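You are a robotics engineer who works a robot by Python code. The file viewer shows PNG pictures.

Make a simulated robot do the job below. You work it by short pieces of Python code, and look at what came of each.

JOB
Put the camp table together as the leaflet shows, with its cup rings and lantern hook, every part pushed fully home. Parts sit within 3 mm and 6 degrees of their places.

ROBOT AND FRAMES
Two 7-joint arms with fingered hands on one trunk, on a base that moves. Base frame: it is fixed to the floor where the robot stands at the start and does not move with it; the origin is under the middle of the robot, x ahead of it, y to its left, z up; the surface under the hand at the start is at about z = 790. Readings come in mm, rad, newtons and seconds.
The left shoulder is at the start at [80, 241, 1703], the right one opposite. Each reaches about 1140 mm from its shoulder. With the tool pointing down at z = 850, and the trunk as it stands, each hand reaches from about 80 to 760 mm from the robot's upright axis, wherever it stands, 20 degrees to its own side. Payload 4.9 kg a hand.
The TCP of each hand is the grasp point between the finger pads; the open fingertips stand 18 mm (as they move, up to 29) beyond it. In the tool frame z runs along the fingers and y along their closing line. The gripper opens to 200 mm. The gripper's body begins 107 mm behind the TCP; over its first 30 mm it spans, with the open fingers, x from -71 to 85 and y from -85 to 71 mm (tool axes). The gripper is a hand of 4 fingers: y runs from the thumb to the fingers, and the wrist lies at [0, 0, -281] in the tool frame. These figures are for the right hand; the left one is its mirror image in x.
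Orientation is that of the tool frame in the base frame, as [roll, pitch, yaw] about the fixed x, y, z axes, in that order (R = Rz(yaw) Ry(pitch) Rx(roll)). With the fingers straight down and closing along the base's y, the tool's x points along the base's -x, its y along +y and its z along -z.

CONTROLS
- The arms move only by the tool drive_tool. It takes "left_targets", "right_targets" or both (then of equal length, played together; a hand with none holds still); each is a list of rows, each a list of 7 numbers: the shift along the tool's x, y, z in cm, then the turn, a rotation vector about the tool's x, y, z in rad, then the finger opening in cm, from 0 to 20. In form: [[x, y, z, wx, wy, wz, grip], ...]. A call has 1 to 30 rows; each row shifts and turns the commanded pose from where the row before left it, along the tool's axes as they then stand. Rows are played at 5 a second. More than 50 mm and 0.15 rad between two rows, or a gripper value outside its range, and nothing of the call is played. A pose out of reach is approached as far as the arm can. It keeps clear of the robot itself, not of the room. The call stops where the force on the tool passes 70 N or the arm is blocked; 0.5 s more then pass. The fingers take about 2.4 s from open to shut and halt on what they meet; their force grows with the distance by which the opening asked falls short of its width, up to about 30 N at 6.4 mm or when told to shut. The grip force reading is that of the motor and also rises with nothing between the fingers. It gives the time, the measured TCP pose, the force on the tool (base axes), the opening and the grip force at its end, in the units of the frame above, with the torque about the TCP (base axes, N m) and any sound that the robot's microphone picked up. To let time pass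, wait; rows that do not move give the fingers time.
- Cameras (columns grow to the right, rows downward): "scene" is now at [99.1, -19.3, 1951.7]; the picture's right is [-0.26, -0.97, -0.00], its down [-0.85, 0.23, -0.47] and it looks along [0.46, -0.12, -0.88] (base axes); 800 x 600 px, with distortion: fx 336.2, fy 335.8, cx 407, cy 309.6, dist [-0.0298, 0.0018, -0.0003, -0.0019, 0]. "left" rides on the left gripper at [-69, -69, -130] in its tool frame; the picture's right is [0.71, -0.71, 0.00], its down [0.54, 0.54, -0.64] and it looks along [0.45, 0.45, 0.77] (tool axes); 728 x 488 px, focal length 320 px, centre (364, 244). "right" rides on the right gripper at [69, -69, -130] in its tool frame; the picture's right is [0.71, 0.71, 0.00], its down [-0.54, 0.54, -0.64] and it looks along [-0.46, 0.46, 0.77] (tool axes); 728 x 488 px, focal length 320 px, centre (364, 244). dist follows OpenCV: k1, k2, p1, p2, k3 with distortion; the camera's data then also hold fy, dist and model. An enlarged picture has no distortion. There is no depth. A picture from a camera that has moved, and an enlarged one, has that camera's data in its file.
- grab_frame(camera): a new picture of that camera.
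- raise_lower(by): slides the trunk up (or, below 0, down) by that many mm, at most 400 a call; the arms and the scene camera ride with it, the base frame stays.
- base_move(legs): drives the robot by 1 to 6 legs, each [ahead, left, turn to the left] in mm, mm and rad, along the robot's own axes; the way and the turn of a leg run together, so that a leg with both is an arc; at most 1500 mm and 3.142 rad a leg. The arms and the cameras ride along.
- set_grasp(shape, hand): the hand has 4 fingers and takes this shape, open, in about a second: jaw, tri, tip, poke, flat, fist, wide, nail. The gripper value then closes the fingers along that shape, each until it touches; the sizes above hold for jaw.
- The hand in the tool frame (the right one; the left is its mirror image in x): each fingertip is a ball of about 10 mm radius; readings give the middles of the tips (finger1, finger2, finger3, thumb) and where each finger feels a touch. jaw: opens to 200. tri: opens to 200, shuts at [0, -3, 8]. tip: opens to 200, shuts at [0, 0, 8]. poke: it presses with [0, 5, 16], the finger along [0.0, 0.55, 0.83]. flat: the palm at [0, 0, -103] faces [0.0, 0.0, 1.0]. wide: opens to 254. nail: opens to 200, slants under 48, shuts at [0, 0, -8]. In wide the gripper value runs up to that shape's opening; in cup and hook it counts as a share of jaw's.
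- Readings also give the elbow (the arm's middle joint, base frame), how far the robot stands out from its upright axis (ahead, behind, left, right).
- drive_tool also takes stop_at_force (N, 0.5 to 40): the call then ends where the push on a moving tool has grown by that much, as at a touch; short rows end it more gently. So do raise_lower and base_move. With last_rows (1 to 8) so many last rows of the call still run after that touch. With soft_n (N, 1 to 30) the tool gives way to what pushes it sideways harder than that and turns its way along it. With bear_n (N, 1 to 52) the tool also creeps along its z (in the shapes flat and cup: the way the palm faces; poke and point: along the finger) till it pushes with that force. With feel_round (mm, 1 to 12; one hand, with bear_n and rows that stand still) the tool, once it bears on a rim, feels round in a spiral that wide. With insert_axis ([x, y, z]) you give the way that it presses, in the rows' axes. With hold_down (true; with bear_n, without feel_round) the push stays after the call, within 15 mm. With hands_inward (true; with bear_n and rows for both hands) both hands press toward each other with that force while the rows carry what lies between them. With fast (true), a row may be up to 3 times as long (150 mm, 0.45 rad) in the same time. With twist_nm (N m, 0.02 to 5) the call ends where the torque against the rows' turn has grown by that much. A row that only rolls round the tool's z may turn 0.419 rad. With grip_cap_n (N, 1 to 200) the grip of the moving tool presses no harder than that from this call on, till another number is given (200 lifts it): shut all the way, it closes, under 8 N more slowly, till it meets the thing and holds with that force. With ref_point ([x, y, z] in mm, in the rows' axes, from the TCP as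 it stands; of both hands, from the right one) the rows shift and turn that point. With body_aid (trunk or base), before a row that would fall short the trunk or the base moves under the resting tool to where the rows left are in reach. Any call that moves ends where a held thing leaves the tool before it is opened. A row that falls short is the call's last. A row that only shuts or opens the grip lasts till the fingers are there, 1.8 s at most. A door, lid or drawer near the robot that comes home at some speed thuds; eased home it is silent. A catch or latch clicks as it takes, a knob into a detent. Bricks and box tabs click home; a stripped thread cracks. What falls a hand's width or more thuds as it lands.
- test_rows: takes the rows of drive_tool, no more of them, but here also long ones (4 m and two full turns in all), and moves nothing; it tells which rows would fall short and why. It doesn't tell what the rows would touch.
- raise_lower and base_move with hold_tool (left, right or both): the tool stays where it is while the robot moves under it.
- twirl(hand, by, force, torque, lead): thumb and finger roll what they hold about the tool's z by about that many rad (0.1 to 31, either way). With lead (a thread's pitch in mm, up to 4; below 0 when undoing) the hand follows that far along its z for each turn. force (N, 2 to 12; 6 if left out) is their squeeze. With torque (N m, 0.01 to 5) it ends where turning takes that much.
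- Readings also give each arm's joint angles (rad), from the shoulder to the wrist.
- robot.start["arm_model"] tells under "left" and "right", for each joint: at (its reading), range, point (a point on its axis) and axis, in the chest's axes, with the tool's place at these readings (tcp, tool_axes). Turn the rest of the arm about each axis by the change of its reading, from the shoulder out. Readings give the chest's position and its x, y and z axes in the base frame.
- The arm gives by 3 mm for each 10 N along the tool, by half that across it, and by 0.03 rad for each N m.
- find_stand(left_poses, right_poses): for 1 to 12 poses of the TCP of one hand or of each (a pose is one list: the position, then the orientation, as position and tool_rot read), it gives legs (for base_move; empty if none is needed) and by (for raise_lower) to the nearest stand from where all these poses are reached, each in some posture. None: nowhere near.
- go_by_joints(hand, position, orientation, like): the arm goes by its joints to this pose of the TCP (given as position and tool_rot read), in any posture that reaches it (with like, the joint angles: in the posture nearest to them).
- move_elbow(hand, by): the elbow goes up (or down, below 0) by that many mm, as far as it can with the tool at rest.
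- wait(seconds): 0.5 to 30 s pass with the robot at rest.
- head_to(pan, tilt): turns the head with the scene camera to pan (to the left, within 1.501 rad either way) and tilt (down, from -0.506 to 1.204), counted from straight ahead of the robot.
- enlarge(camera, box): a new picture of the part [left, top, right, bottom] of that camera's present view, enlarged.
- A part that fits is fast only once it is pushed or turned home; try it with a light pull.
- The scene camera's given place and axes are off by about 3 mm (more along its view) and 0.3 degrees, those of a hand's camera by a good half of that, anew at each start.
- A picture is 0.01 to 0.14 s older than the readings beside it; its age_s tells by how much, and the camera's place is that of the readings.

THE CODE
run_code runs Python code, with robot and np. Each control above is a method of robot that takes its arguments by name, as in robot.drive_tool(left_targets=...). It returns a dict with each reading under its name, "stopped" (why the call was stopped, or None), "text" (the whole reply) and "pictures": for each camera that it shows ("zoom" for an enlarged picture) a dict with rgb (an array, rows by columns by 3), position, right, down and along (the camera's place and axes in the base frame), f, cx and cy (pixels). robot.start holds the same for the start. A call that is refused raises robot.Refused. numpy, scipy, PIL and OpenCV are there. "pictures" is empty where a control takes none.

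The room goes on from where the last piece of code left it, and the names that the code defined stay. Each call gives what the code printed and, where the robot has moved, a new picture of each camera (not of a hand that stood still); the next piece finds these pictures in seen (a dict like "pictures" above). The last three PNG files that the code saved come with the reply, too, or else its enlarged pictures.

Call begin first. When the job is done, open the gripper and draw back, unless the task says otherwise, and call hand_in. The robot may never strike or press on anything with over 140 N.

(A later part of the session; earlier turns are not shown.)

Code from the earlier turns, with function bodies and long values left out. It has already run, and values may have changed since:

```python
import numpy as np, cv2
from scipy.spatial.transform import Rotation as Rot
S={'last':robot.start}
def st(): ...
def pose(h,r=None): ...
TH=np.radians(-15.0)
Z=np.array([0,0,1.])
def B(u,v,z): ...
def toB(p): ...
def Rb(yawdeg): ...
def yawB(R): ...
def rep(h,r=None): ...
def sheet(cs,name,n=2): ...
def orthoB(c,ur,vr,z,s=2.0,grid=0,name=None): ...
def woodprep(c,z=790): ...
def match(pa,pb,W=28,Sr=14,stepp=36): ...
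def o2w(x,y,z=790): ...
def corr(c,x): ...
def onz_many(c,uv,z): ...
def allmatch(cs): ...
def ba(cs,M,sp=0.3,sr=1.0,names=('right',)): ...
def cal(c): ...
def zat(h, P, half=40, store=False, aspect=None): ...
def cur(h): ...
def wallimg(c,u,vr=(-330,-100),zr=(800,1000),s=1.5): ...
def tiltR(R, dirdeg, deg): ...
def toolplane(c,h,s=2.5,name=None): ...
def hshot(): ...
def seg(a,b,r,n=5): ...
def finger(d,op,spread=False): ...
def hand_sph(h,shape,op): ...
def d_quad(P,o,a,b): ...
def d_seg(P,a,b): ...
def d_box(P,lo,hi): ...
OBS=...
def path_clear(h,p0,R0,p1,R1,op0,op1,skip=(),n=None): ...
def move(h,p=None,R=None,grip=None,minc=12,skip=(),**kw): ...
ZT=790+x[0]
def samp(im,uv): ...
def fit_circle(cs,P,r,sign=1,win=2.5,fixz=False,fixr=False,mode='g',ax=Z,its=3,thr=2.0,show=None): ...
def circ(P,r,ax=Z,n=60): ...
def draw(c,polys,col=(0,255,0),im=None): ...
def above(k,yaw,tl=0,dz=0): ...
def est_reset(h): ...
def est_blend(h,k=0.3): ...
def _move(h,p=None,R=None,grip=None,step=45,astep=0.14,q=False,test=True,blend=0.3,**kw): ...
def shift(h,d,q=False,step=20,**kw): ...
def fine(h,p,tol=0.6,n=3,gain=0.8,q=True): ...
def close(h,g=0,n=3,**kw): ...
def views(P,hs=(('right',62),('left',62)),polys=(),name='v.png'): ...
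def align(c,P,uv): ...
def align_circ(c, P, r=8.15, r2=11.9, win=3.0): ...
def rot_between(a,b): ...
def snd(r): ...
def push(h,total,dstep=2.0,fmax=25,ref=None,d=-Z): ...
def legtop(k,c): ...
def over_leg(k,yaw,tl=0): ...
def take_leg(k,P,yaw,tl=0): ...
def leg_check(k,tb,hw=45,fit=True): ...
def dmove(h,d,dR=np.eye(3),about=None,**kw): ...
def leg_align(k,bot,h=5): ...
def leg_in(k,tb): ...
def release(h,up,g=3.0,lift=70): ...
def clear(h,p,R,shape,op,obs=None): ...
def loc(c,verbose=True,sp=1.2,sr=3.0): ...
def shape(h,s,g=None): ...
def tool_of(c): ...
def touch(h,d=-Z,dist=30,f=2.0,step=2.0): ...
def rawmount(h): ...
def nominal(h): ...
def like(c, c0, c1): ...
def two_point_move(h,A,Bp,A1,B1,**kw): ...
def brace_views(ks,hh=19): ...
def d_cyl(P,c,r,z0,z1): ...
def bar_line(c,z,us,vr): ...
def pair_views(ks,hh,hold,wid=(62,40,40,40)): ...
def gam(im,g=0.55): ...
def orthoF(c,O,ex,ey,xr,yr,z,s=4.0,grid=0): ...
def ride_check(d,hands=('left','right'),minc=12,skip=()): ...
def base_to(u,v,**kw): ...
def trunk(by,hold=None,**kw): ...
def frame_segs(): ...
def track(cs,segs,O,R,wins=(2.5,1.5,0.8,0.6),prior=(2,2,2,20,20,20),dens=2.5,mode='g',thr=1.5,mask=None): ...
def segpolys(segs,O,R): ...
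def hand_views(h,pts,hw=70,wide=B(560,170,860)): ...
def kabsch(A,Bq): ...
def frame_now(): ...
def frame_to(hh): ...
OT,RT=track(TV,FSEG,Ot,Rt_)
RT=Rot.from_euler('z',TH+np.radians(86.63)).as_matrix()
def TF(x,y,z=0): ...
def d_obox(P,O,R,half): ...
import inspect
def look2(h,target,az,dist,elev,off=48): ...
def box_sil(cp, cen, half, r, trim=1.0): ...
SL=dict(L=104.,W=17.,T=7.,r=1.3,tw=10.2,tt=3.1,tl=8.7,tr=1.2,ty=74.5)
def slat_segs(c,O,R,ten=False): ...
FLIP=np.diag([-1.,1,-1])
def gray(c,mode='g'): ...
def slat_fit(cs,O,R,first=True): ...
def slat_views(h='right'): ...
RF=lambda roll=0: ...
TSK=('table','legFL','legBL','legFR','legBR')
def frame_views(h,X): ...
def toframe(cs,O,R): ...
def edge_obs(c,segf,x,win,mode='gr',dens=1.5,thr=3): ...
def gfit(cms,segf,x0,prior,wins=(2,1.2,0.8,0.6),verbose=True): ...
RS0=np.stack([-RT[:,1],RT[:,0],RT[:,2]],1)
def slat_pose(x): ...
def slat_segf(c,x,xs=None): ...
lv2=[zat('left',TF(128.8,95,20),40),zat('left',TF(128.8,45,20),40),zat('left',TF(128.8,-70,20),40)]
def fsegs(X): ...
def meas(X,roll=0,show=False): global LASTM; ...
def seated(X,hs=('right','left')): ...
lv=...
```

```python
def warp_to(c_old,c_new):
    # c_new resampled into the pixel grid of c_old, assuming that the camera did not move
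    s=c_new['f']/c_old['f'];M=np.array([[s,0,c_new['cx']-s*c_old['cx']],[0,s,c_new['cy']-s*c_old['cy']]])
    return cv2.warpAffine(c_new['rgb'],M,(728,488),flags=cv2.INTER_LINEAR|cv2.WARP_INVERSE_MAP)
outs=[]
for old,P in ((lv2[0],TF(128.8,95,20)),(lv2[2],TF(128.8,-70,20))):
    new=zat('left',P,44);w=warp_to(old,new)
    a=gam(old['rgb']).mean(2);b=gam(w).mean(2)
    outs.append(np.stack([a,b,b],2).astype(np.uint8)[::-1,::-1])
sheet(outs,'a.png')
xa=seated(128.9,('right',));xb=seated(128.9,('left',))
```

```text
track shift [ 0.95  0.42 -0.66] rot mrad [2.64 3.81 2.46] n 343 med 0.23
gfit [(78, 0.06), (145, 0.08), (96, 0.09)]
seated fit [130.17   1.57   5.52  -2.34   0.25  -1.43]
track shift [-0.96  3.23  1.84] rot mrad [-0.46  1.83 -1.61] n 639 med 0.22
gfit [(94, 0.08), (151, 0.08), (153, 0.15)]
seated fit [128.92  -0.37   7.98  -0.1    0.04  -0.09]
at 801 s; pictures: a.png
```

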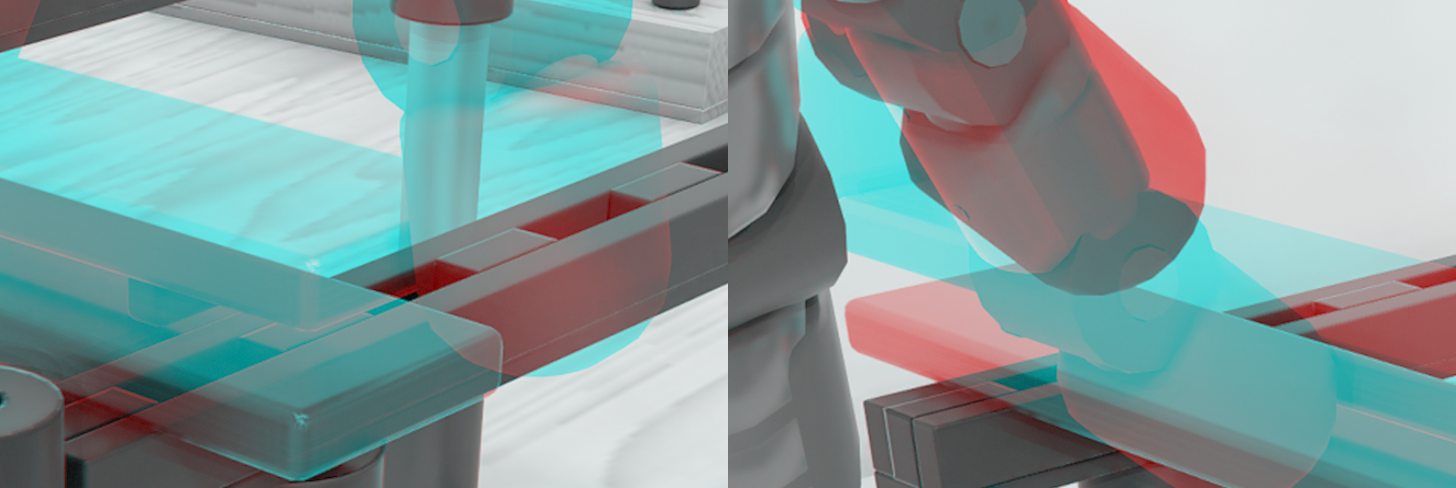

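```python
est_reset('right')
close('right',4.2,2)
move('right',TF(129.6,-0.5,30),RF(0),skip=TSK,step=12)
r=touch('right',dist=16,f=1.5,step=2);print(RT.T@(pose('right')[0]-OT))
close('right',2.0,4,grip_cap_n=8);st();print(toB(S['last']['right_mean force']))
old=zat('left',TF(128.8,74.5,0),45);oldw=zat('left',TF(60,40,-80),130)
est_reset('right')
r=push('right',4,dstep=1.0,fmax=2.5,d=Z)
def anag(old,P,hw,h='left'):
    new=zat(h,P,hw);w=warp_to(old,new);a=gam(old['rgb']).mean(2);b=gam(w).mean(2)
    return np.stack([a,b,b],2).astype(np.uint8)[::-1,::-1]
sheet([anag(old,TF(128.8,74.5,0),48),anag(oldw,TF(60,40,-80),134)],'a.png')
```

```text
right B [ 569.7  303.6 1002.5] yaw -3.4 zdir [0.002, 0.002, -1.0] F [ 0.  -0.1 -0.2] T [-0.01  0.02  0.  ] w 40.3 gf 0.1 q [-0.07, 0.95, -1.6, 1.0, 1.03, -1.23, -0.33] 
   tips [[146.6, -0.2, -12.6], [-0.1, 29.2, 8.0], [-144.7, 0.2, -11.9], [0.1, -30.2, 7.4]]
right B [569.1 301.7 976.7] yaw -3.4 zdir [-0.001, -0.002, -1.0] F [-0.8  1.   1. ] T [0.   0.02 0.  ] w 40.7 gf 0.0 q [-0.11, 0.92, -1.58, 0.92, 1.03, -1.19, -0.37] 
right B [569.9 302.  961.3] yaw -3.4 zdir [0.001, -0.002, -1.0] F [-0.8 -0.   0.9] T [-0.02 -0.01  0.02] w 40.7 gf 0.1 q [-0.14, 0.91, -1.57, 0.86, 1.04, -1.16, -0.4] 
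[129.19   0.    14.14]
right B [569.8 302.2 961. ] yaw -3.4 zdir [0.001, -0.002, -1.0] F [-0.9  1.   0.3] T [-0.02 -0.01  0.04] w 34.5 gf 7.7 q [-0.14, 0.91, -1.57, 0.86, 1.04, -1.16, -0.4] 
   tips [[126.0, -0.3, 2.1], [-0.4, 24.9, 7.8], [-122.6, -0.2, 4.1], [0.5, -25.6, 7.0]]
[-0.05  0.64 -0.08]
  z 961.9 F [ 0.3  1.8 -0.2] T [-0.02  0.03  0.  ] w 34.5 
  z 962.3 F [ 0.5  0.7 -0.1] T [-0.01 -0.01 -0.02] w 34.5 
  z 963.1 F [ 0.2  0.7 -0.8] T [-0.01 -0.    0.02] w 34.5 
  z 965.3 F [-0.4  0.7 -0.9] T [ 0.   -0.01  0.  ] w 34.5
at 811 s; pictures: scene, right, a.png
```

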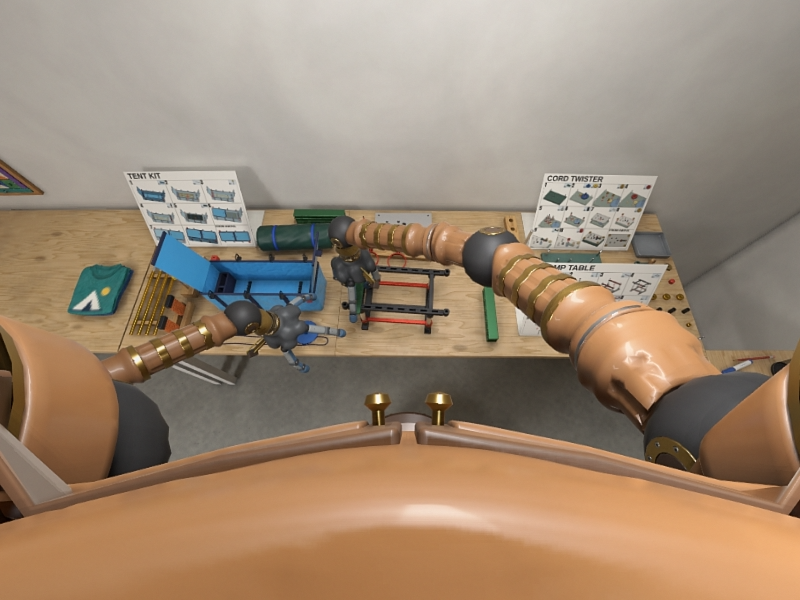

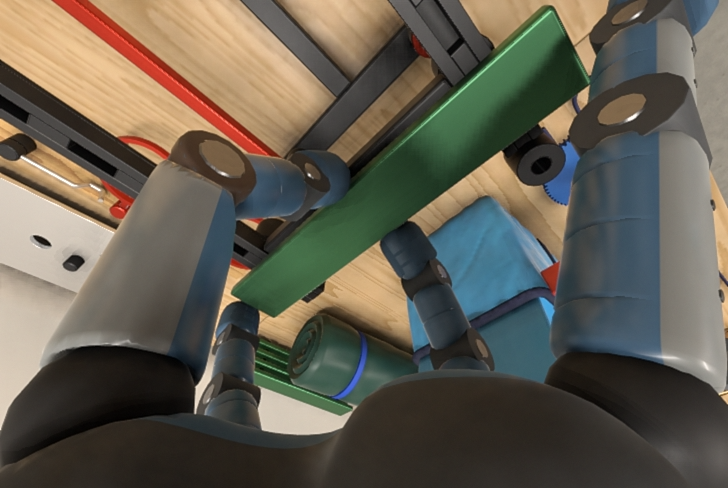

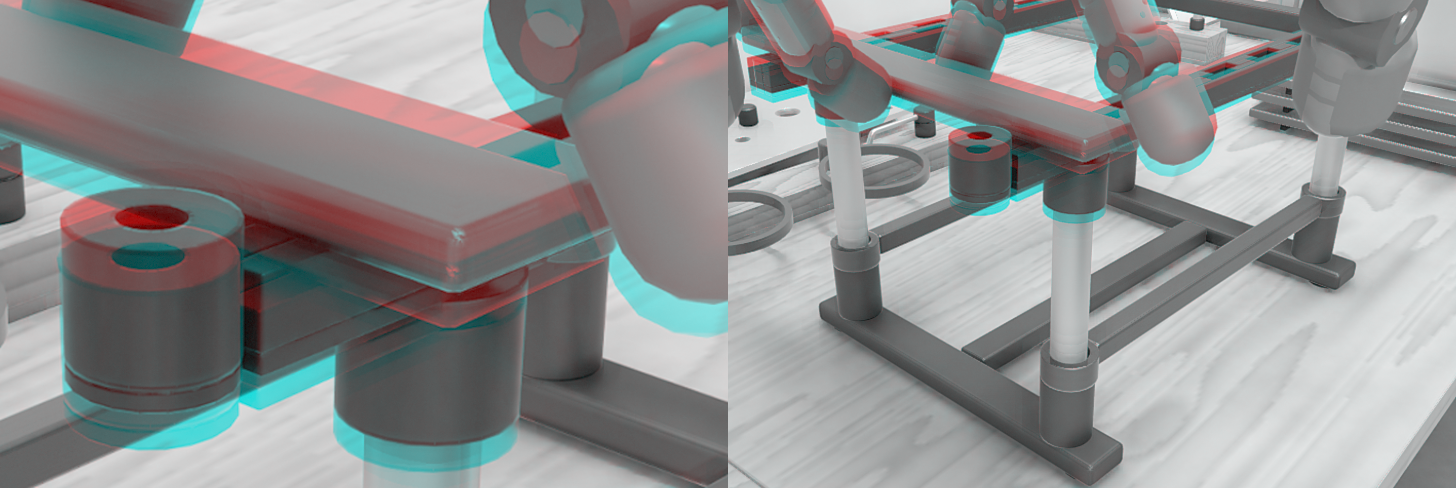

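```python
r=push('right',7,dstep=1.0,fmax=2.5)
sheet([anag(old,TF(128.8,74.5,0),48),anag(oldw,TF(60,40,-80),134)],'a.png')
```

```text
z 964.9 F [-0.1  1.1 -0.5] T [-0.01  0.02  0.  ] w 34.5 
  z 963.4 F [ 0.2  1.3 -0.6] T [ 0.02 -0.03  0.01] w 34.5 
  z 961.8 F [-0.4  0.7 -0.8] T [-0.01  0.02  0.03] w 34.5 
  z 961.5 F [ 0.1  1.4 -0.3] T [-0.01  0.01 -0.05] w 34.5 
  z 959.4 F [-0.2  0.9 -0. ] T [-0.01  0.03 -0.01] w 34.9 
  z 959.3 F [0.8 1.4 0.1] T [-0.07 -0.03  0.04] w 35.0 
  z 959.2 F [0.4 1.3 3.4] T [-0.04 -0.02 -0.01] w 34.8
at 817 s; pictures: scene, right, a.png
```

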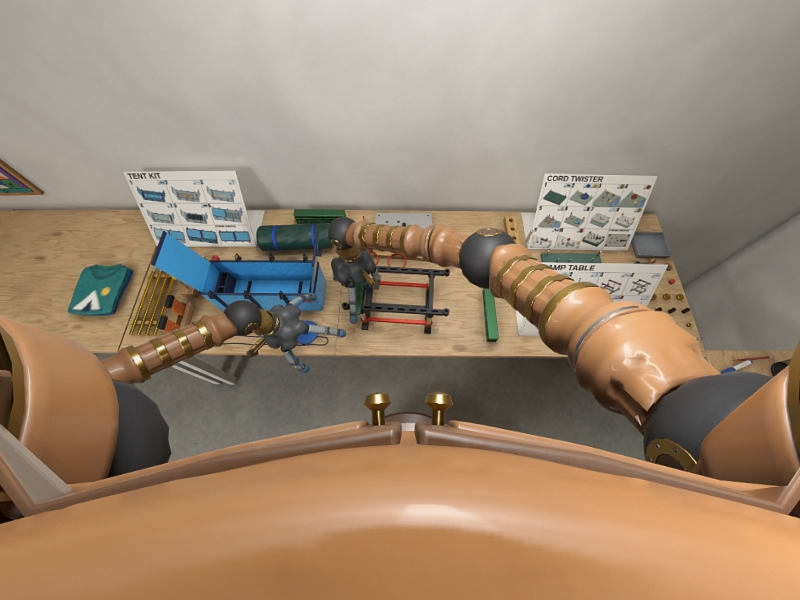

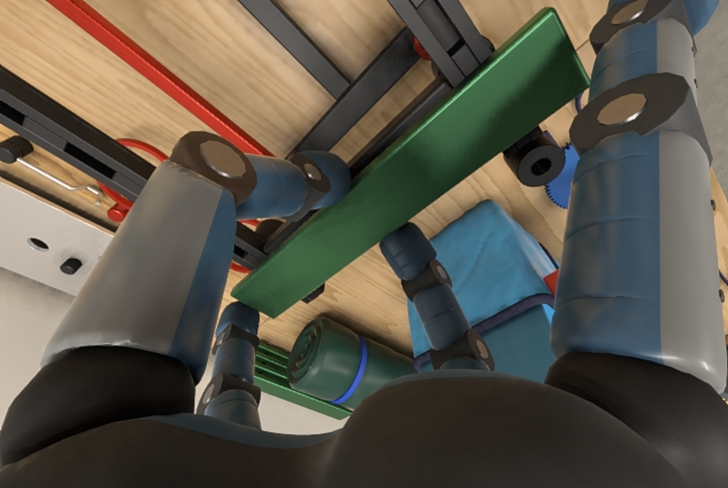

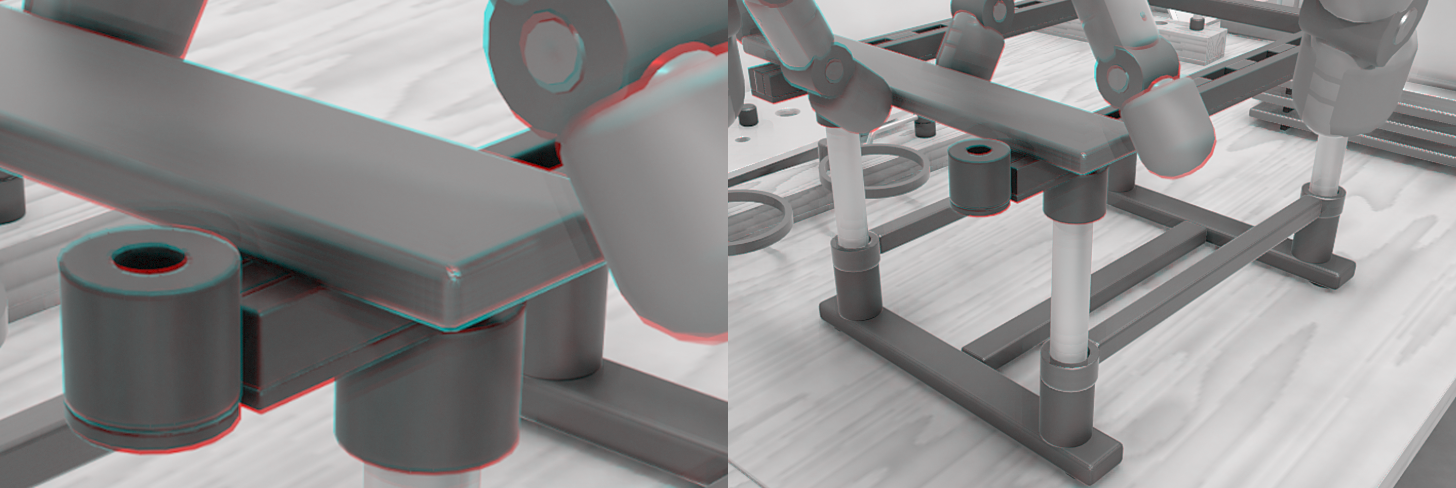

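```python
PLACED=[128.9]
shift('right',[0,0,1.0],step=3)
close('right',4.0,3);est_reset('right')
shift('right',[0,0,50],step=12)
move('right',TF(0,0,75),RF(0),skip=TSK,step=30)
shape('right','jaw',12.9)
est_reset('right')
move('right',TF(0,0,27),RF(0),skip=TSK,step=15)
r=touch('right',dist=12,f=1.5,step=2);print(RT.T@(pose('right')[0]-OT),r['right_touch'])
def press(h,fmax,dstep=1.0,total=10,after=0):
    got=False
    for i in range(int(total/dstep)):
        r=push(h,dstep,dstep=dstep,fmax=fmax)
        F=toB(r.get(h+'_mean force',r[h+'_ft_force']))[2]
        if 'heard' in r['text']: return r
        if F>fmax: break
    return r
if 'snap' not in r['text']: r=press('right',9)
```

```text
right B [569.7 303.2 959.5] yaw -3.4 zdir [-0.002, -0.005, -1.0] F [-0.9  0.9  0.9] T [-0.08  0.02  0.04] w 34.8 gf 8.6 q [-0.15, 0.91, -1.57, 0.84, 1.04, -1.16, -0.4] 
right B [569.8 303.3 959.2] yaw -3.4 zdir [-0.002, -0.003, -1.0] F [0.2 0.4 1.1] T [0.01 0.03 0.02] w 38.8 gf 0.1 q [-0.14, 0.91, -1.57, 0.84, 1.04, -1.15, -0.4] 
   tips [[123.8, 0.8, 2.9], [0.1, 27.5, 8.2], [-115.6, -0.2, 5.5], [0.4, -26.8, 6.5]]
right B [ 568.8  301.9 1010.3] yaw -3.4 zdir [-0.001, -0.003, -1.0] F [ 0.5  0.1 -0.7] T [ 0.04  0.   -0.02] w 41.4 gf 0.1 q [-0.06, 0.96, -1.6, 1.02, 1.04, -1.25, -0.32] 
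right B [ 560.   172.8 1022. ] yaw -3.4 zdir [-0.002, -0.002, -1.0] F [ 0.5 -0.5  0.8] T [-0.02  0.04 -0.01] w 41.9 gf 0.1 q [0.32, 0.94, -1.75, 1.37, 0.97, -1.31, -0.32] 
right B [ 560.1  172.9 1022.2] yaw -3.4 zdir [-0.002, -0.003, -1.0] F [ 0.9 -0.4 -0.2] T [ 0.   -0.01  0.03] w 130.6 gf 0.1 q [0.32, 0.94, -1.75, 1.37, 0.97, -1.31, -0.32] 
   tips [[74.4, -0.5, 7.6], [-0.3, 74.3, 7.7], [-73.9, -0.3, 7.8], [0.2, -75.8, 7.8]]
right B [561.4 172.3 974.9] yaw -3.4 zdir [0.002, 0.004, -1.0] F [-0.4 -0.3 -0.4] T [-0.04 -0.    0.  ] w 128.8 gf 0.0 q [0.28, 0.9, -1.76, 1.25, 0.96, -1.22, -0.37] 
right B [565.4 172.2 967. ] yaw -3.4 zdir [0.002, 0.004, -1.0] F [-0.4  0.2 -0.2] T [0.01 0.04 0.01] w 128.9 gf 0.1 q [0.28, 0.89, -1.75, 1.22, 0.95, -1.21, -0.38] STOP:stopped in row 6 (right hand): the force on the tool changed by as much as was asked; the commanded pose now lies on the row's line, as far along as the tool got
   >> heard: snap
[-0.63 -3.17 19.84] [[76.2, -5.9, 20.6], None, None, None]
at 828 s; pictures: scene, right
```

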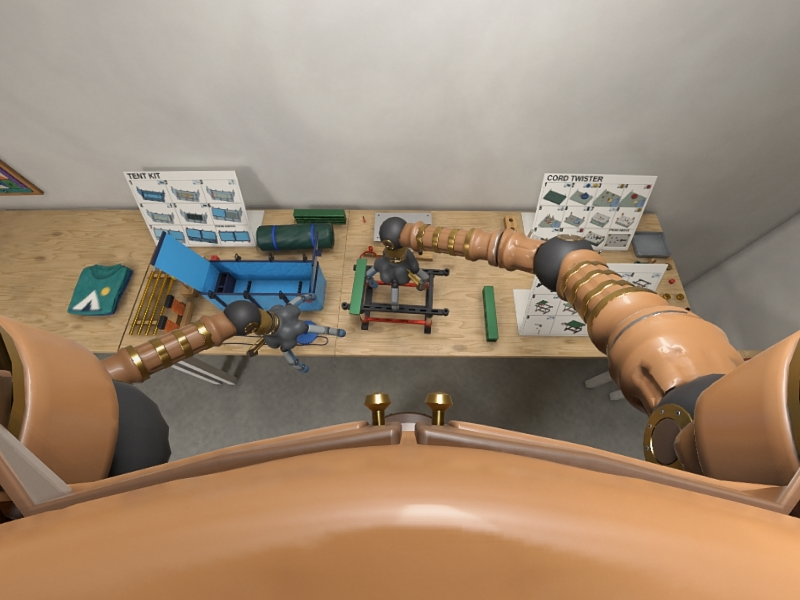

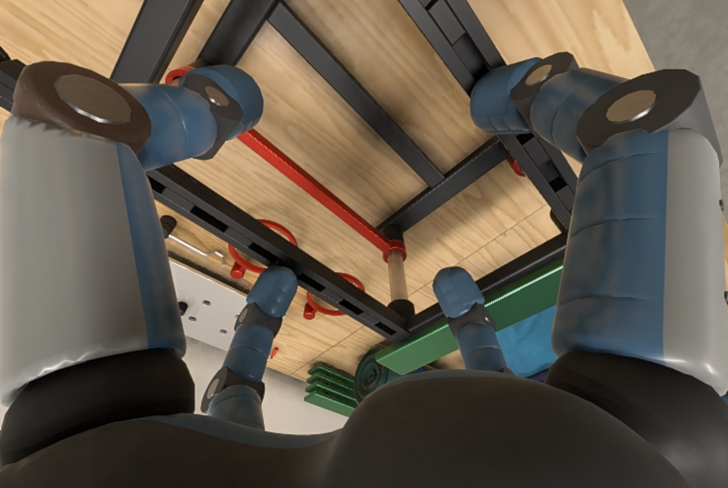

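```python
SOUNDS=[]
def upd(r):
    S['last']={**S['last'],**r}
    for l in r.get('text','').split('\n'):
        if 'heard' in l.lower(): SOUNDS.append((r.get('time'),l));print('   ## sound',r.get('time'),l)
    return r
def snd(r): pass
est_reset('right');shift('right',[0,0,60],step=15)
shape('right','tip',5.0);est_reset('right')
def Rroll(yaw,roll):
    R=Rb(yaw);return Rot.from_rotvec(-R[:,0]*np.radians(roll)).as_matrix()@R
print(toB(Rroll(0,7)[:,1]))
move('right',B(530,-130,1030),Rroll(-0.4,7),skip=TSK)
move('right',B(530,-165,885),Rroll(-0.4,7),step=30)
def pose_segf(O0,R0):
    def pf(x): return O0+R0@x[:3],R0@Rot.from_rotvec(np.radians(x[3:6])).as_matrix()
    def segf(c,x,xs=None):
        O,R=pf(x);Os,Rs=pf(x if xs is None else xs);cp=Rs.T@(c['p']-Os)
        return [(O+R@a,O+R@b) for a,b in box_sil(cp,[0,0,-SL['T']/2],[SL['L'],SL['W'],SL['T']/2],SL['r'])]
    return pf,segf
def Ryaw(deg): return Rot.from_rotvec(Z*(TH+np.radians(deg))).as_matrix()
def stack_fit(O0,yaw,h='right',wide=None):
    R0=Ryaw(yaw);cs,c1=hand_views(h,[O0+R0@[x,0,0] for x in (-88,0,80)],hw=75,wide=O0+B(0,60,-50) if wide is None else wide)
    pf,segf=pose_segf(O0,R0)
    x=gfit([(c,'gr') for c in cs],segf,np.zeros(6),(2,2,0.3,0.2,0.2,2),wins=(2.5,1.5,0.8,0.6))
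    O,R=pf(x);print('slat at',toB(O),'yaw',yaw+x[5],x)
    sheet([draw(c,[np.array(s) for s in segf(c,x)],(255,0,255)) for c in cs],'s.png')
    pt,Rt=tool_of(c1);print('tool seen',toB(pt),'read',toB(pose(h)[0]))
    return O,yaw+x[5],pt,Rt
O2,y2,pt,Rt=stack_fit(B(530.2,-165.3,838.6),-0.4)
```

```text
right B [ 565.6  172.2 1027.6] yaw -3.4 zdir [0.003, 0.004, -1.0] F [ 1.  -0.7  0.3] T [-0.    0.01 -0.01] w 128.9 gf 0.1 q [0.34, 0.94, -1.73, 1.38, 0.96, -1.32, -0.33] 
right B [ 565.6  172.3 1027.3] yaw -3.4 zdir [0.003, 0.004, -1.0] F [ 0.6 -0.   0.1] T [-0.   -0.02 -0.04] w 49.5 gf 0.0 q [0.33, 0.94, -1.73, 1.38, 0.96, -1.32, -0.33] 
   tips [[145.5, 0.0, -13.5], [0.0, 34.3, 8.5], [-143.9, 0.4, -11.4], [-0.1, -35.0, 8.3]]
[0.   0.99 0.12]
right B [ 528.5 -131.3 1030. ] yaw -0.5 zdir [0.003, 0.12, -0.993] F [-0.9  1.2  0.3] T [ 0.01 -0.02  0.01] w 49.9 gf 0.2 q [1.08, 1.05, -2.02, 1.68, 1.06, -1.16, -0.76] 
Traceback (most recent call last):
  File "code138", line 15, in <module>
    move('right',B(530,-165,885),Rroll(-0.4,7),step=30)
    ~~~~^^^^^^^^^^^^^^^^^^^^^^^^^^^^^^^^^^^^^^^^^^^^^^^
  File "code34", line 21, in move
    if bad: raise RuntimeError('too close: '+str(bad))
            ^^^^^^^^^^^^^^^^^^^^^^^^^^^^^^^^^^^^^^^^^^
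RuntimeError: too close: {'camp': 11.8}
at 836 s; pictures: scene, right
```

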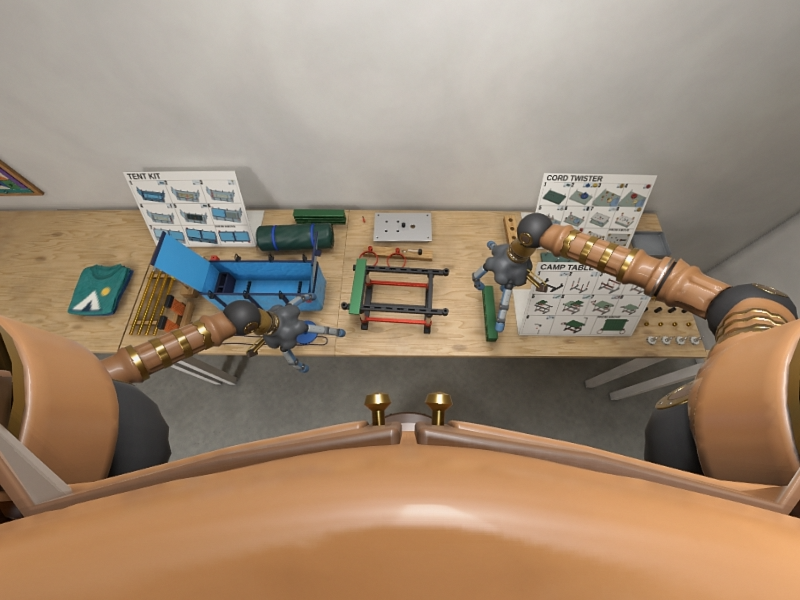

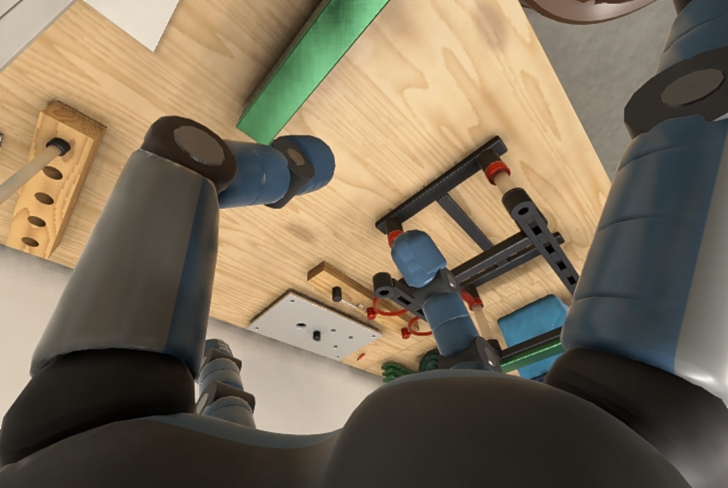

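```python
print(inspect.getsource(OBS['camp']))
for roll in (0,4,7):
    for z in (940,900,870,848,832,816):
        R=Rroll(-0.4,roll);p=B(530.2,-165.3,z);s=hand_sph('right','tip',45);P=p+s[:,:3]@R.T
        d=OBS['camp'](P)-s[:,3];k=d.argmin()
        print(roll,z,round(d[k],1),s[k].round(0),toB(P[k]).round(0))
```

```text
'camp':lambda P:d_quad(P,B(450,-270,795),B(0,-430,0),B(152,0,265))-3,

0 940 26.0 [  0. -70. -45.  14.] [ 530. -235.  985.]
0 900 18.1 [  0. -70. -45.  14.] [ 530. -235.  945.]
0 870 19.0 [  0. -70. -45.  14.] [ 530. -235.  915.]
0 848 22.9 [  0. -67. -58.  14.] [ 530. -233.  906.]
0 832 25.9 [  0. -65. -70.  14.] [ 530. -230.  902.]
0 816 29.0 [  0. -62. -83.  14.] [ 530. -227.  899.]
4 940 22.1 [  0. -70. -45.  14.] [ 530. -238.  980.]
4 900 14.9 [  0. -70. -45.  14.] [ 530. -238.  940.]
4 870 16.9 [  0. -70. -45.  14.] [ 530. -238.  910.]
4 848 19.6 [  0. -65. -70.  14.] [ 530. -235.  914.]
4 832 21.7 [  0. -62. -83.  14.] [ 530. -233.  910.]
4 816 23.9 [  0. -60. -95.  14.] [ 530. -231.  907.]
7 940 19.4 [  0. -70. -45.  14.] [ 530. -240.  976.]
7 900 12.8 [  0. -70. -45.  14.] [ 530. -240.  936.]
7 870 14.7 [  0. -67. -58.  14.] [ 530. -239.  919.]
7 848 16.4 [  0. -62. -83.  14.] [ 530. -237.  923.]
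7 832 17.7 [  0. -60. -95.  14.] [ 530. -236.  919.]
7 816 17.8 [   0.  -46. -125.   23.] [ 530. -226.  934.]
at 836 s; pictures: none, as the robot has not moved
```

```python
def pose_segf(O0,R0):
    def pf(x): return O0+R0@x[:3],R0@Rot.from_rotvec(np.radians(x[3:6])).as_matrix()
    def segf(c,x,xs=None):
        O,R=pf(x);Os,Rs=pf(x if xs is None else xs);cp=Rs.T@(c['p']-Os)
        return [(O+R@a,O+R@b) for a,b in box_sil(cp,[0,0,-SL['T']/2],[SL['L'],SL['W'],SL['T']/2],SL['r'])]
    return pf,segf
def Ryaw(deg): return Rot.from_rotvec(Z*(TH+np.radians(deg))).as_matrix()
def stack_fit(O0,yaw,h='right',wide=None):
    R0=Ryaw(yaw);cs,c1=hand_views(h,[O0+R0@[x,0,0] for x in (-88,0,80)],hw=75,wide=O0+B(0,60,-50) if wide is None else wide)
    pf,segf=pose_segf(O0,R0)
    x=gfit([(c,'gr') for c in cs],segf,np.zeros(6),(2,2,0.3,0.2,0.2,2),wins=(2.5,1.5,0.8,0.6))
    O,R=pf(x);print('slat at',toB(O),'yaw',yaw+x[5],x)
    sheet([draw(c,[np.array(s) for s in segf(c,x)],(255,0,255)) for c in cs],'s.png')
    pt,Rt=tool_of(c1);print('tool seen',toB(pt),'read',toB(pose(h)[0]))
    return O,yaw+x[5],pt,Rt
close('right',4.5,2)
move('right',B(530,-150,900),Rroll(-0.4,7),step=30)
move('right',B(530,-165,872),Rroll(-0.4,7),step=15)
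O2,y2,pt,Rt=stack_fit(B(530.2,-165.3,838.6),-0.4)
```

```text
right B [ 528.9 -130.9 1029.8] yaw -0.5 zdir [0.003, 0.12, -0.993] F [-0.1  0.9  0.8] T [-0.01 -0.01 -0.02] w 43.6 gf 0.1 q [1.08, 1.05, -2.02, 1.68, 1.06, -1.16, -0.76] 
   tips [[144.4, 0.1, -10.5], [0.3, 29.9, 8.1], [-144.8, 0.0, -12.3], [-0.1, -31.8, 8.1]]
right B [ 530.2 -148.6  898. ] yaw -0.5 zdir [0.001, 0.122, -0.992] F [ 0.2 -0.1  0.9] T [ 0.03 -0.03 -0.01] w 44.3 gf 0.1 q [1.01, 0.9, -2.06, 1.34, 1.04, -0.97, -0.94] 
right B [ 529.6 -164.7  872.3] yaw 0.0 zdir [-0.001, 0.121, -0.993] F [ 0.2  0.3 -0.4] T [-0.03 -0.02 -0.03] w 44.3 gf 0.1 q [1.0, 0.87, -2.05, 1.24, 1.06, -0.92, -1.02] 
loc n 661 corr [ 0.47  1.07  1.32 -0.24  0.44  0.09] med 0.13
gfit [(56, 0.08), (87, 0.08), (103, 0.04)]
slat at [ 529.77 -165.53  839.17] yaw -0.3431145133243508 [-0.43 -0.24  0.57  0.16 -0.03  0.06]
tool seen [ 531.42 -163.77  872.75] read [ 529.58 -164.75  872.3 ]
at 839 s; pictures: scene, right, s.png
```

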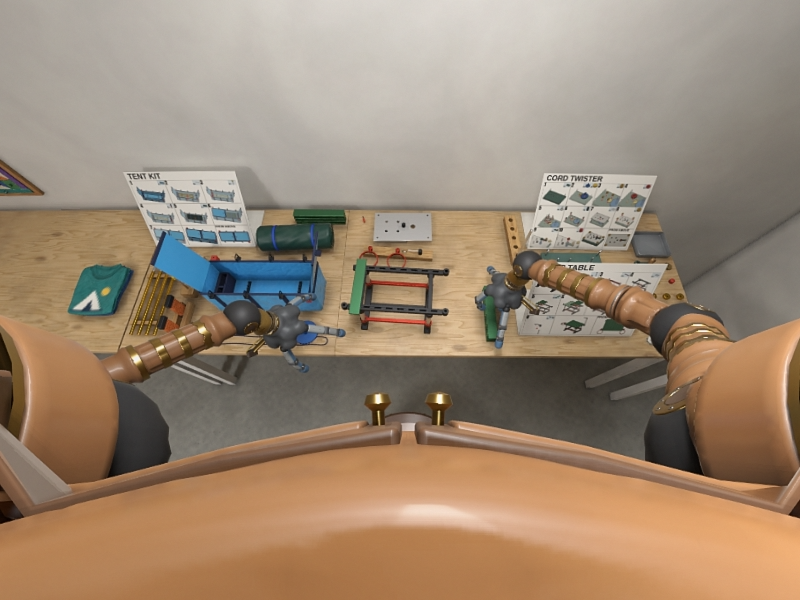

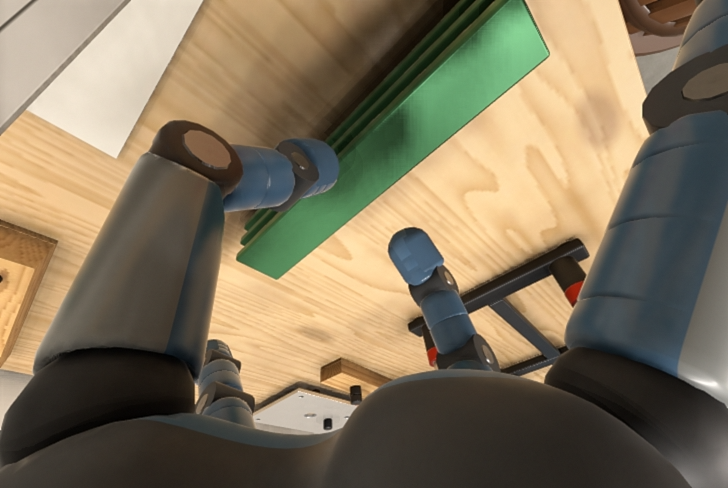

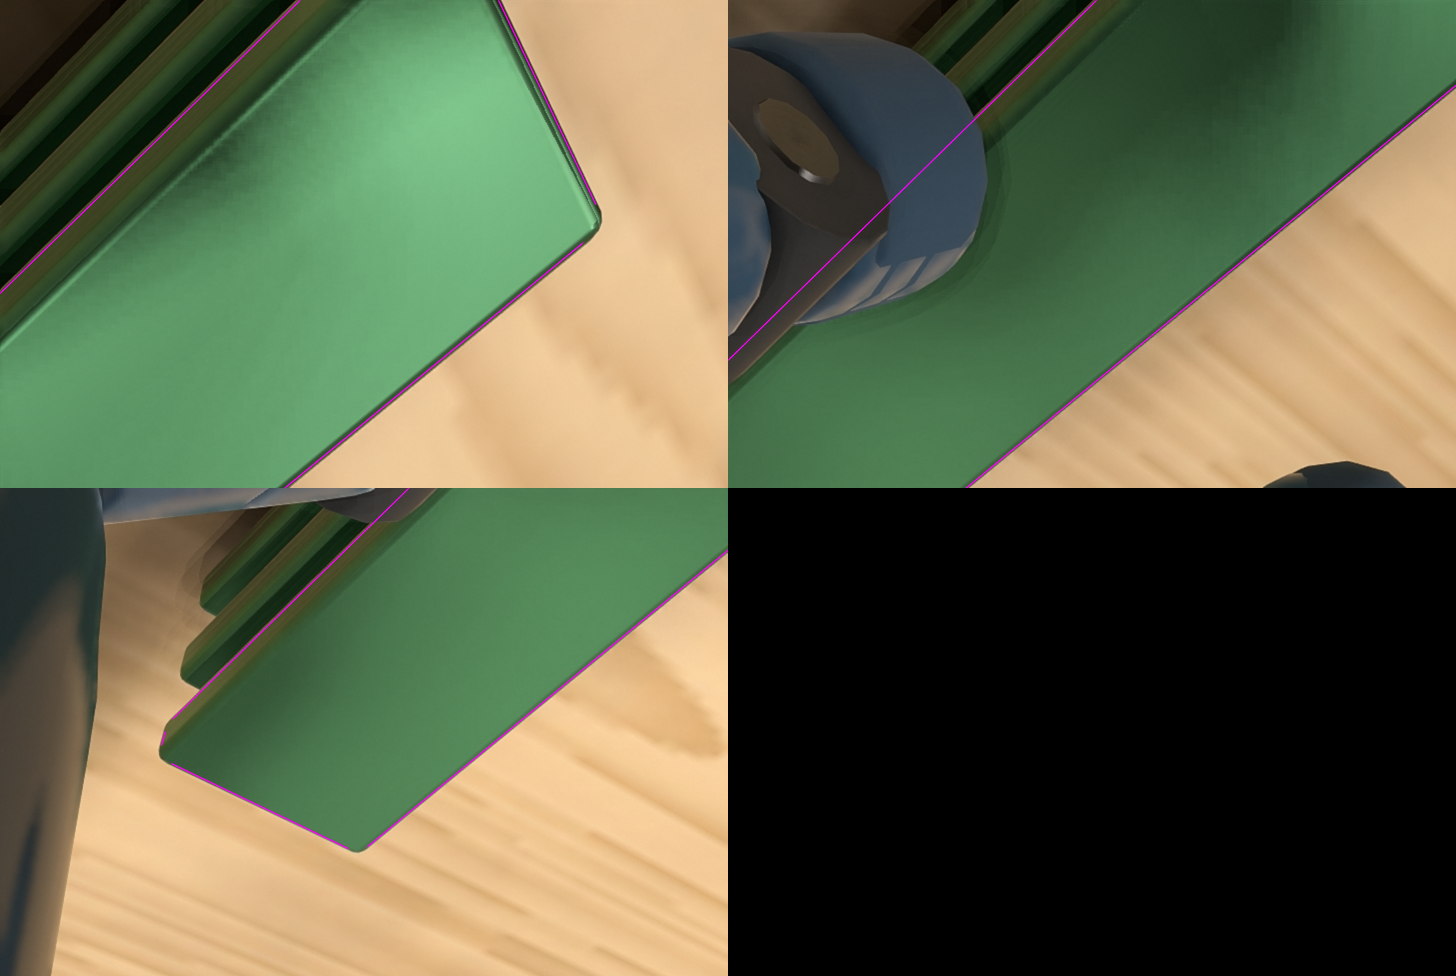

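```python
def tool_seen(h='right',wide=None):
    p,R=pose(h)
    c0=zat(h,B(toB(p)[0],toB(p)[1]+60,ZT) if wide is None else wide,220);return tool_of(loc(c0))
def goto_seen(tgt,h='right',n=3,tol=0.5,wide=None,pt=None):
    for i in range(n):
        if pt is None: pt,Rt=tool_seen(h,wide)
        e=tgt-pt;print('  err',toB(e))
        if np.linalg.norm(e)<tol: return
        shift(h,e*(1 if np.linalg.norm(e)>3 else 0.85),step=8,q=True);pt=None
def inhand(show=True):
    sv=slat_views();pr,Rr=tool_of(sv[0]);pf,segf=pose_segf(pr+Rr@[0,0,INH[2]],Rr@FLIP@Rot.from_rotvec(np.radians([INH[3],0,0])).as_matrix())
    x=gfit([(c,'gr') for c in sv],segf,np.zeros(6),(3,3,3,1.5,3,3),wins=(2.5,1.5,0.8,0.6));O,R=pf(x)
    o=Rr.T@(O-pr);rv=Rot.from_matrix((Rr@FLIP).T@R).as_rotvec(degrees=True);print('in tool',o,rv)
    if show: sheet([draw(c,[np.array(s) for s in segf(c,x)],(255,0,255)) for c in sv],'s.png')
    return o,rv
Rg=Rroll(-0.4,7)
tgt=np.r_[O2[:2],838.9-1.35]-Rg@[0,0,8]
goto_seen(tgt+Z*6,pt=pt,n=1);goto_seen(tgt,n=4)
close('right',2.0,4,grip_cap_n=7);r=st();print(r['right_touch'],r['right_fingertips'])
INH=[0,0,6.65,-7]
inhand(False)
shift('right',[0,0,14],step=5);r=st();print(r['right_touch'],r['right_fingertips'],r['right_gripper_width'])
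inhand()
```

```text
err [ -1.66  -2.74 -21.26]
loc n 593 corr [ 2.13  1.44  0.87 -0.26  1.02 -0.03] med 0.12
  err [ 0.55  0.07 -5.4 ]
loc n 629 corr [ 0.12  1.02  0.44 -0.02  0.22 -0.34] med 0.11
  err [ 0.4  -0.28  0.08]
right B [ 528.4 -166.4  844.9] yaw -0.1 zdir [-0.001, 0.119, -0.993] F [-0.3  0.  -0.2] T [-0.02  0.04  0.03] w 32.6 gf 6.8 q [0.97, 0.83, -2.04, 1.14, 1.07, -0.88, -1.08] 
   tips [[119.5, -0.6, 5.8], [0.1, 24.9, 7.9], [-127.3, 0.4, 1.9], [-0.5, -24.6, 8.6]]
[None, [0.7, 17.8, 8.3], None, [1.2, -18.1, 9.5]] [[116.2, 0.5, 6.4], [0.1, 24.9, 7.9], [-127.3, 0.4, 1.9], [-0.5, -24.6, 8.6]]
gfit [(59, 0.05), (141, 0.08), (96, 0.08)]
in tool [-0.49 -0.7   5.26] [-4.98  0.41 -0.11]
right B [ 527.5 -167.4  859.6] yaw -0.1 zdir [-0.001, 0.119, -0.993] F [ 1.1  0.3 -0.5] T [ 0.03  0.01 -0.02] w 32.6 gf 6.9 q [0.99, 0.86, -2.06, 1.2, 1.07, -0.9, -1.04] 
[None, [0.0, 17.7, 7.7], None, [0.4, -17.4, 8.7]] [[116.2, 0.5, 6.4], [0.1, 24.9, 7.9], [-127.3, 0.4, 1.9], [-0.5, -24.6, 8.6]] 32.6
gfit [(57, 0.07), (141, 0.08), (95, 0.08)]
in tool [-0.52 -0.67  5.17] [-5.3   0.47 -0.06]
at 844 s; pictures: scene, right, s.png
```

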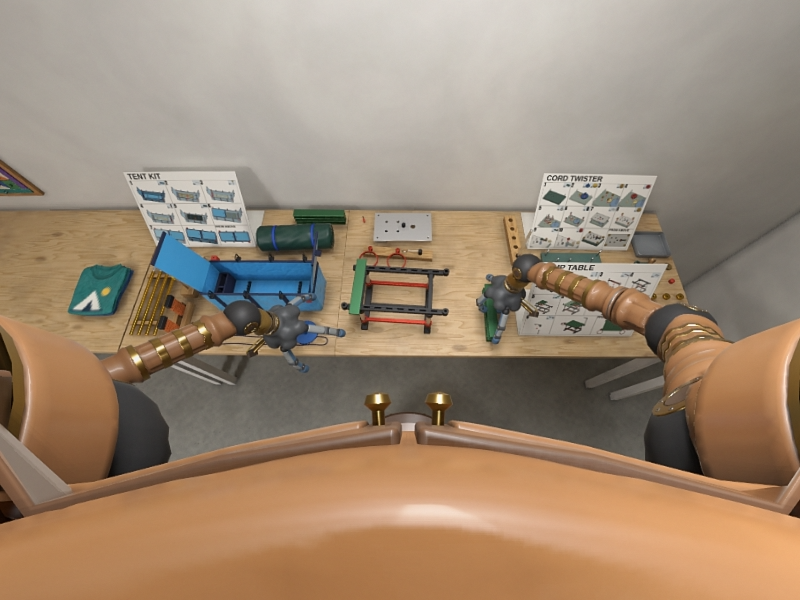

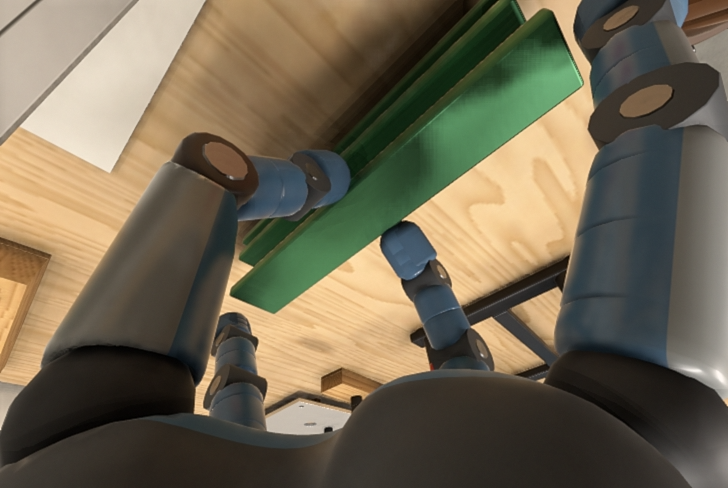

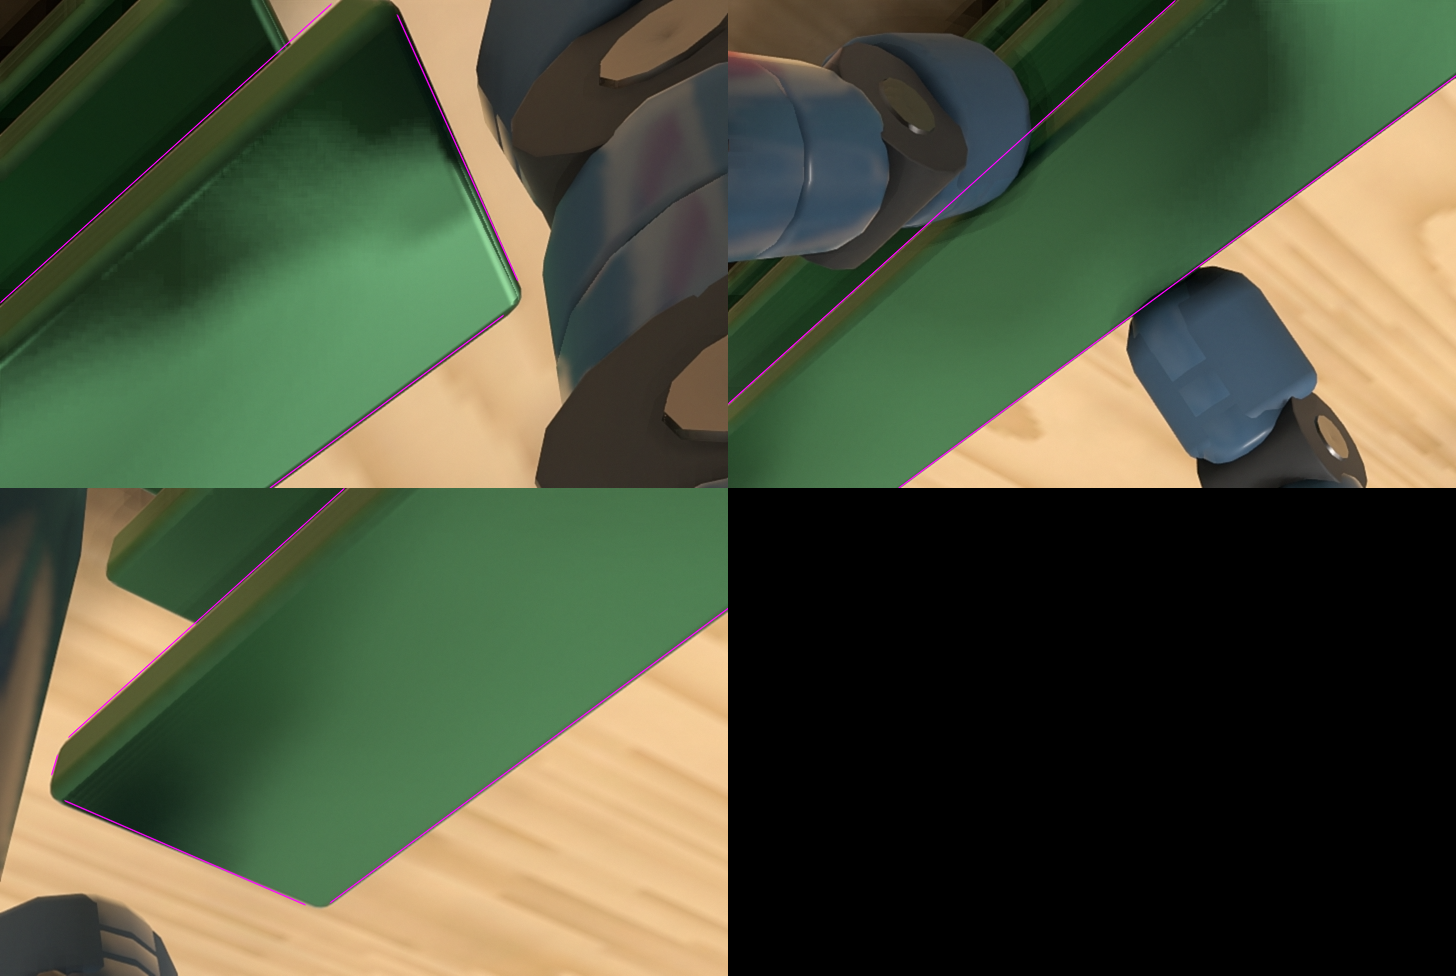

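```python
INH=[-0.3,-0.2,6.3,-6.5]
def meas(X,show=False,left=False):
    global LASTM
    fv=[zat('right',TF(X-38,74.5,0),130),zat('right',TF(X-25,-74.5,0),70),zat('right',TF(X+30,74.5,0),90),zat('right',TF(X-30,0,0),300),zat('right',TF(X-125,-74.5,0),90)]
    segs=fsegs(X)
    O,R=track(fv,segs,OT,RT,prior=(3,3,3,6,6,12),wins=(3,2,1.2,0.8,0.6))
    sv=toframe(slat_views(),O,R);pr,Rr=tool_of(sv[0]);cms=[(c,'gr') for c in sv];lvs=[]
    x0=np.r_[RT.T@(pr+Rr@INH[:3]-OT),np.degrees(RT.T@Rot.from_matrix(Rr@FLIP@Rot.from_rotvec(np.radians([INH[3],0,0])).as_matrix()@RS0.T).as_rotvec())]
    x=gfit(cms,slat_segf,x0,(2,2,2,2,1.5,2),wins=(2.5,1.8,1.2,0.8,0.6))
    print('slat',x,'hand',x0)
    if left:
        lv=frame_views('left',X);Ol,Rl=track(lv,segs,OT,RT,prior=(3,3,3,4,4,6),wins=(3,2,1.2,0.8,0.6))
        lvs=toframe([zat('left',TF(X,y,x[2]),36) for y in (95,45,-80)],Ol,Rl)
        x=gfit(cms+[(c,'gr') for c in lvs],slat_segf,x,(2,2,2,2,1.5,2),wins=(1.8,1.2,0.8,0.6));print('both',x)
    Os,Rs=slat_pose(x);tb=-15.7;cor=[]
    for nm,sx in (('front',-74.5),('back',74.5)):
        cc=[(RT.T@(Os+Rs@[sx,sy,tb]-OT)-[X,-sx,0]).round(2) for sy in (-10.1,10.1)];cor.append(cc)
        print('  ',nm,'tenon corners',cc)
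    LASTM=(fv,O,R,sv,x)
    if show: sheet([draw(c,segpolys(segs,O,R)) for c in (fv[0],fv[3])]+[draw(c,[np.array(s) for s in slat_segf(c,x)],(255,0,255)) for c in (sv[0],sv[2])]+[draw(c,[np.array(s) for s in slat_segf(c,x)],(255,0,255),im=gam(c['rgb']))[::-1,::-1] for c in lvs[::2]],'m.png')
    return x,np.array(cor)
def tcp_for(X,z,th):
    R=RF(th-INH[3]);dx=-9.75+10.1*np.cos(np.radians(th))-15.7*np.sin(np.radians(th))
    return TF(X+dx,0,z)-R@INH[:3],R
est_reset('right')
move('right',B(527,-145,900),step=15)
move('right',B(525,-120,1040),step=30)
X=92.1
p,R=tcp_for(X,80,8);move('right',p,R,skip=TSK,step=35)
p,R=tcp_for(X,23,8);move('right',p,R,skip=TSK,step=15);st()
x,cor=meas(X,True,True)
```

```text
right B [ 528.2 -145.3  899.4] yaw -0.1 zdir [-0.001, 0.119, -0.993] F [ 0.6  0.3 -0.5] T [ 0.02 -0.01  0.01] w 32.6 gf 6.6 q [1.02, 0.9, -2.06, 1.34, 1.03, -0.97, -0.94] 
right B [ 525.1 -118.9 1039. ] yaw -0.1 zdir [-0.001, 0.119, -0.993] F [ 0.6 -0.6 -1.5] T [-0.03  0.03 -0.01] w 32.6 gf 7.0 q [1.08, 1.05, -2.01, 1.71, 1.05, -1.18, -0.74] 
right B [ 570.   260.7 1034.6] yaw -3.7 zdir [0.014, 0.25, -0.968] F [-0.4 -0.9  0.4] T [-0.03  0.02  0.03] w 32.7 gf 7.2 q [0.29, 0.89, -1.64, 1.34, 1.0, -1.13, -0.38] 
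right B [568.7 262.8 977.4] yaw -3.5 zdir [0.011, 0.249, -0.969] F [ 0.2  0.7 -0.5] T [0.   0.   0.01] w 32.7 gf 7.4 q [0.23, 0.84, -1.65, 1.19, 1.0, -1.03, -0.45] 
track shift [-0.53  0.59  0.29] rot mrad [0.14 1.6  2.81] n 328 med 0.2
gfit [(57, 0.04), (145, 0.15), (95, 0.07)]
slat [88.3  -2.99 24.26  0.88 -8.44 -0.16] hand [88.74 -2.33 23.07 -0.03 -8.03 -0.35]
track shift [ 0.68  1.33 -0.04] rot mrad [ 2.73 -1.68  1.96] n 501 med 0.25
gfit [(57, 0.11), (131, 0.11), (94, 0.26), (88, 0.04), (142, 0.04), (122, 0.11)]
both [88.63 -2.78 23.81  0.7  -7.06 -0.26]
   front tenon corners [array([-11.28,  -2.55,   7.92]), array([ 8.77, -2.65, 10.4 ])]
   back tenon corners [array([-11.85,  -2.53,   6.07]), array([ 8.19, -2.64,  8.55])]
at 852 s; pictures: scene, right, m.png
```

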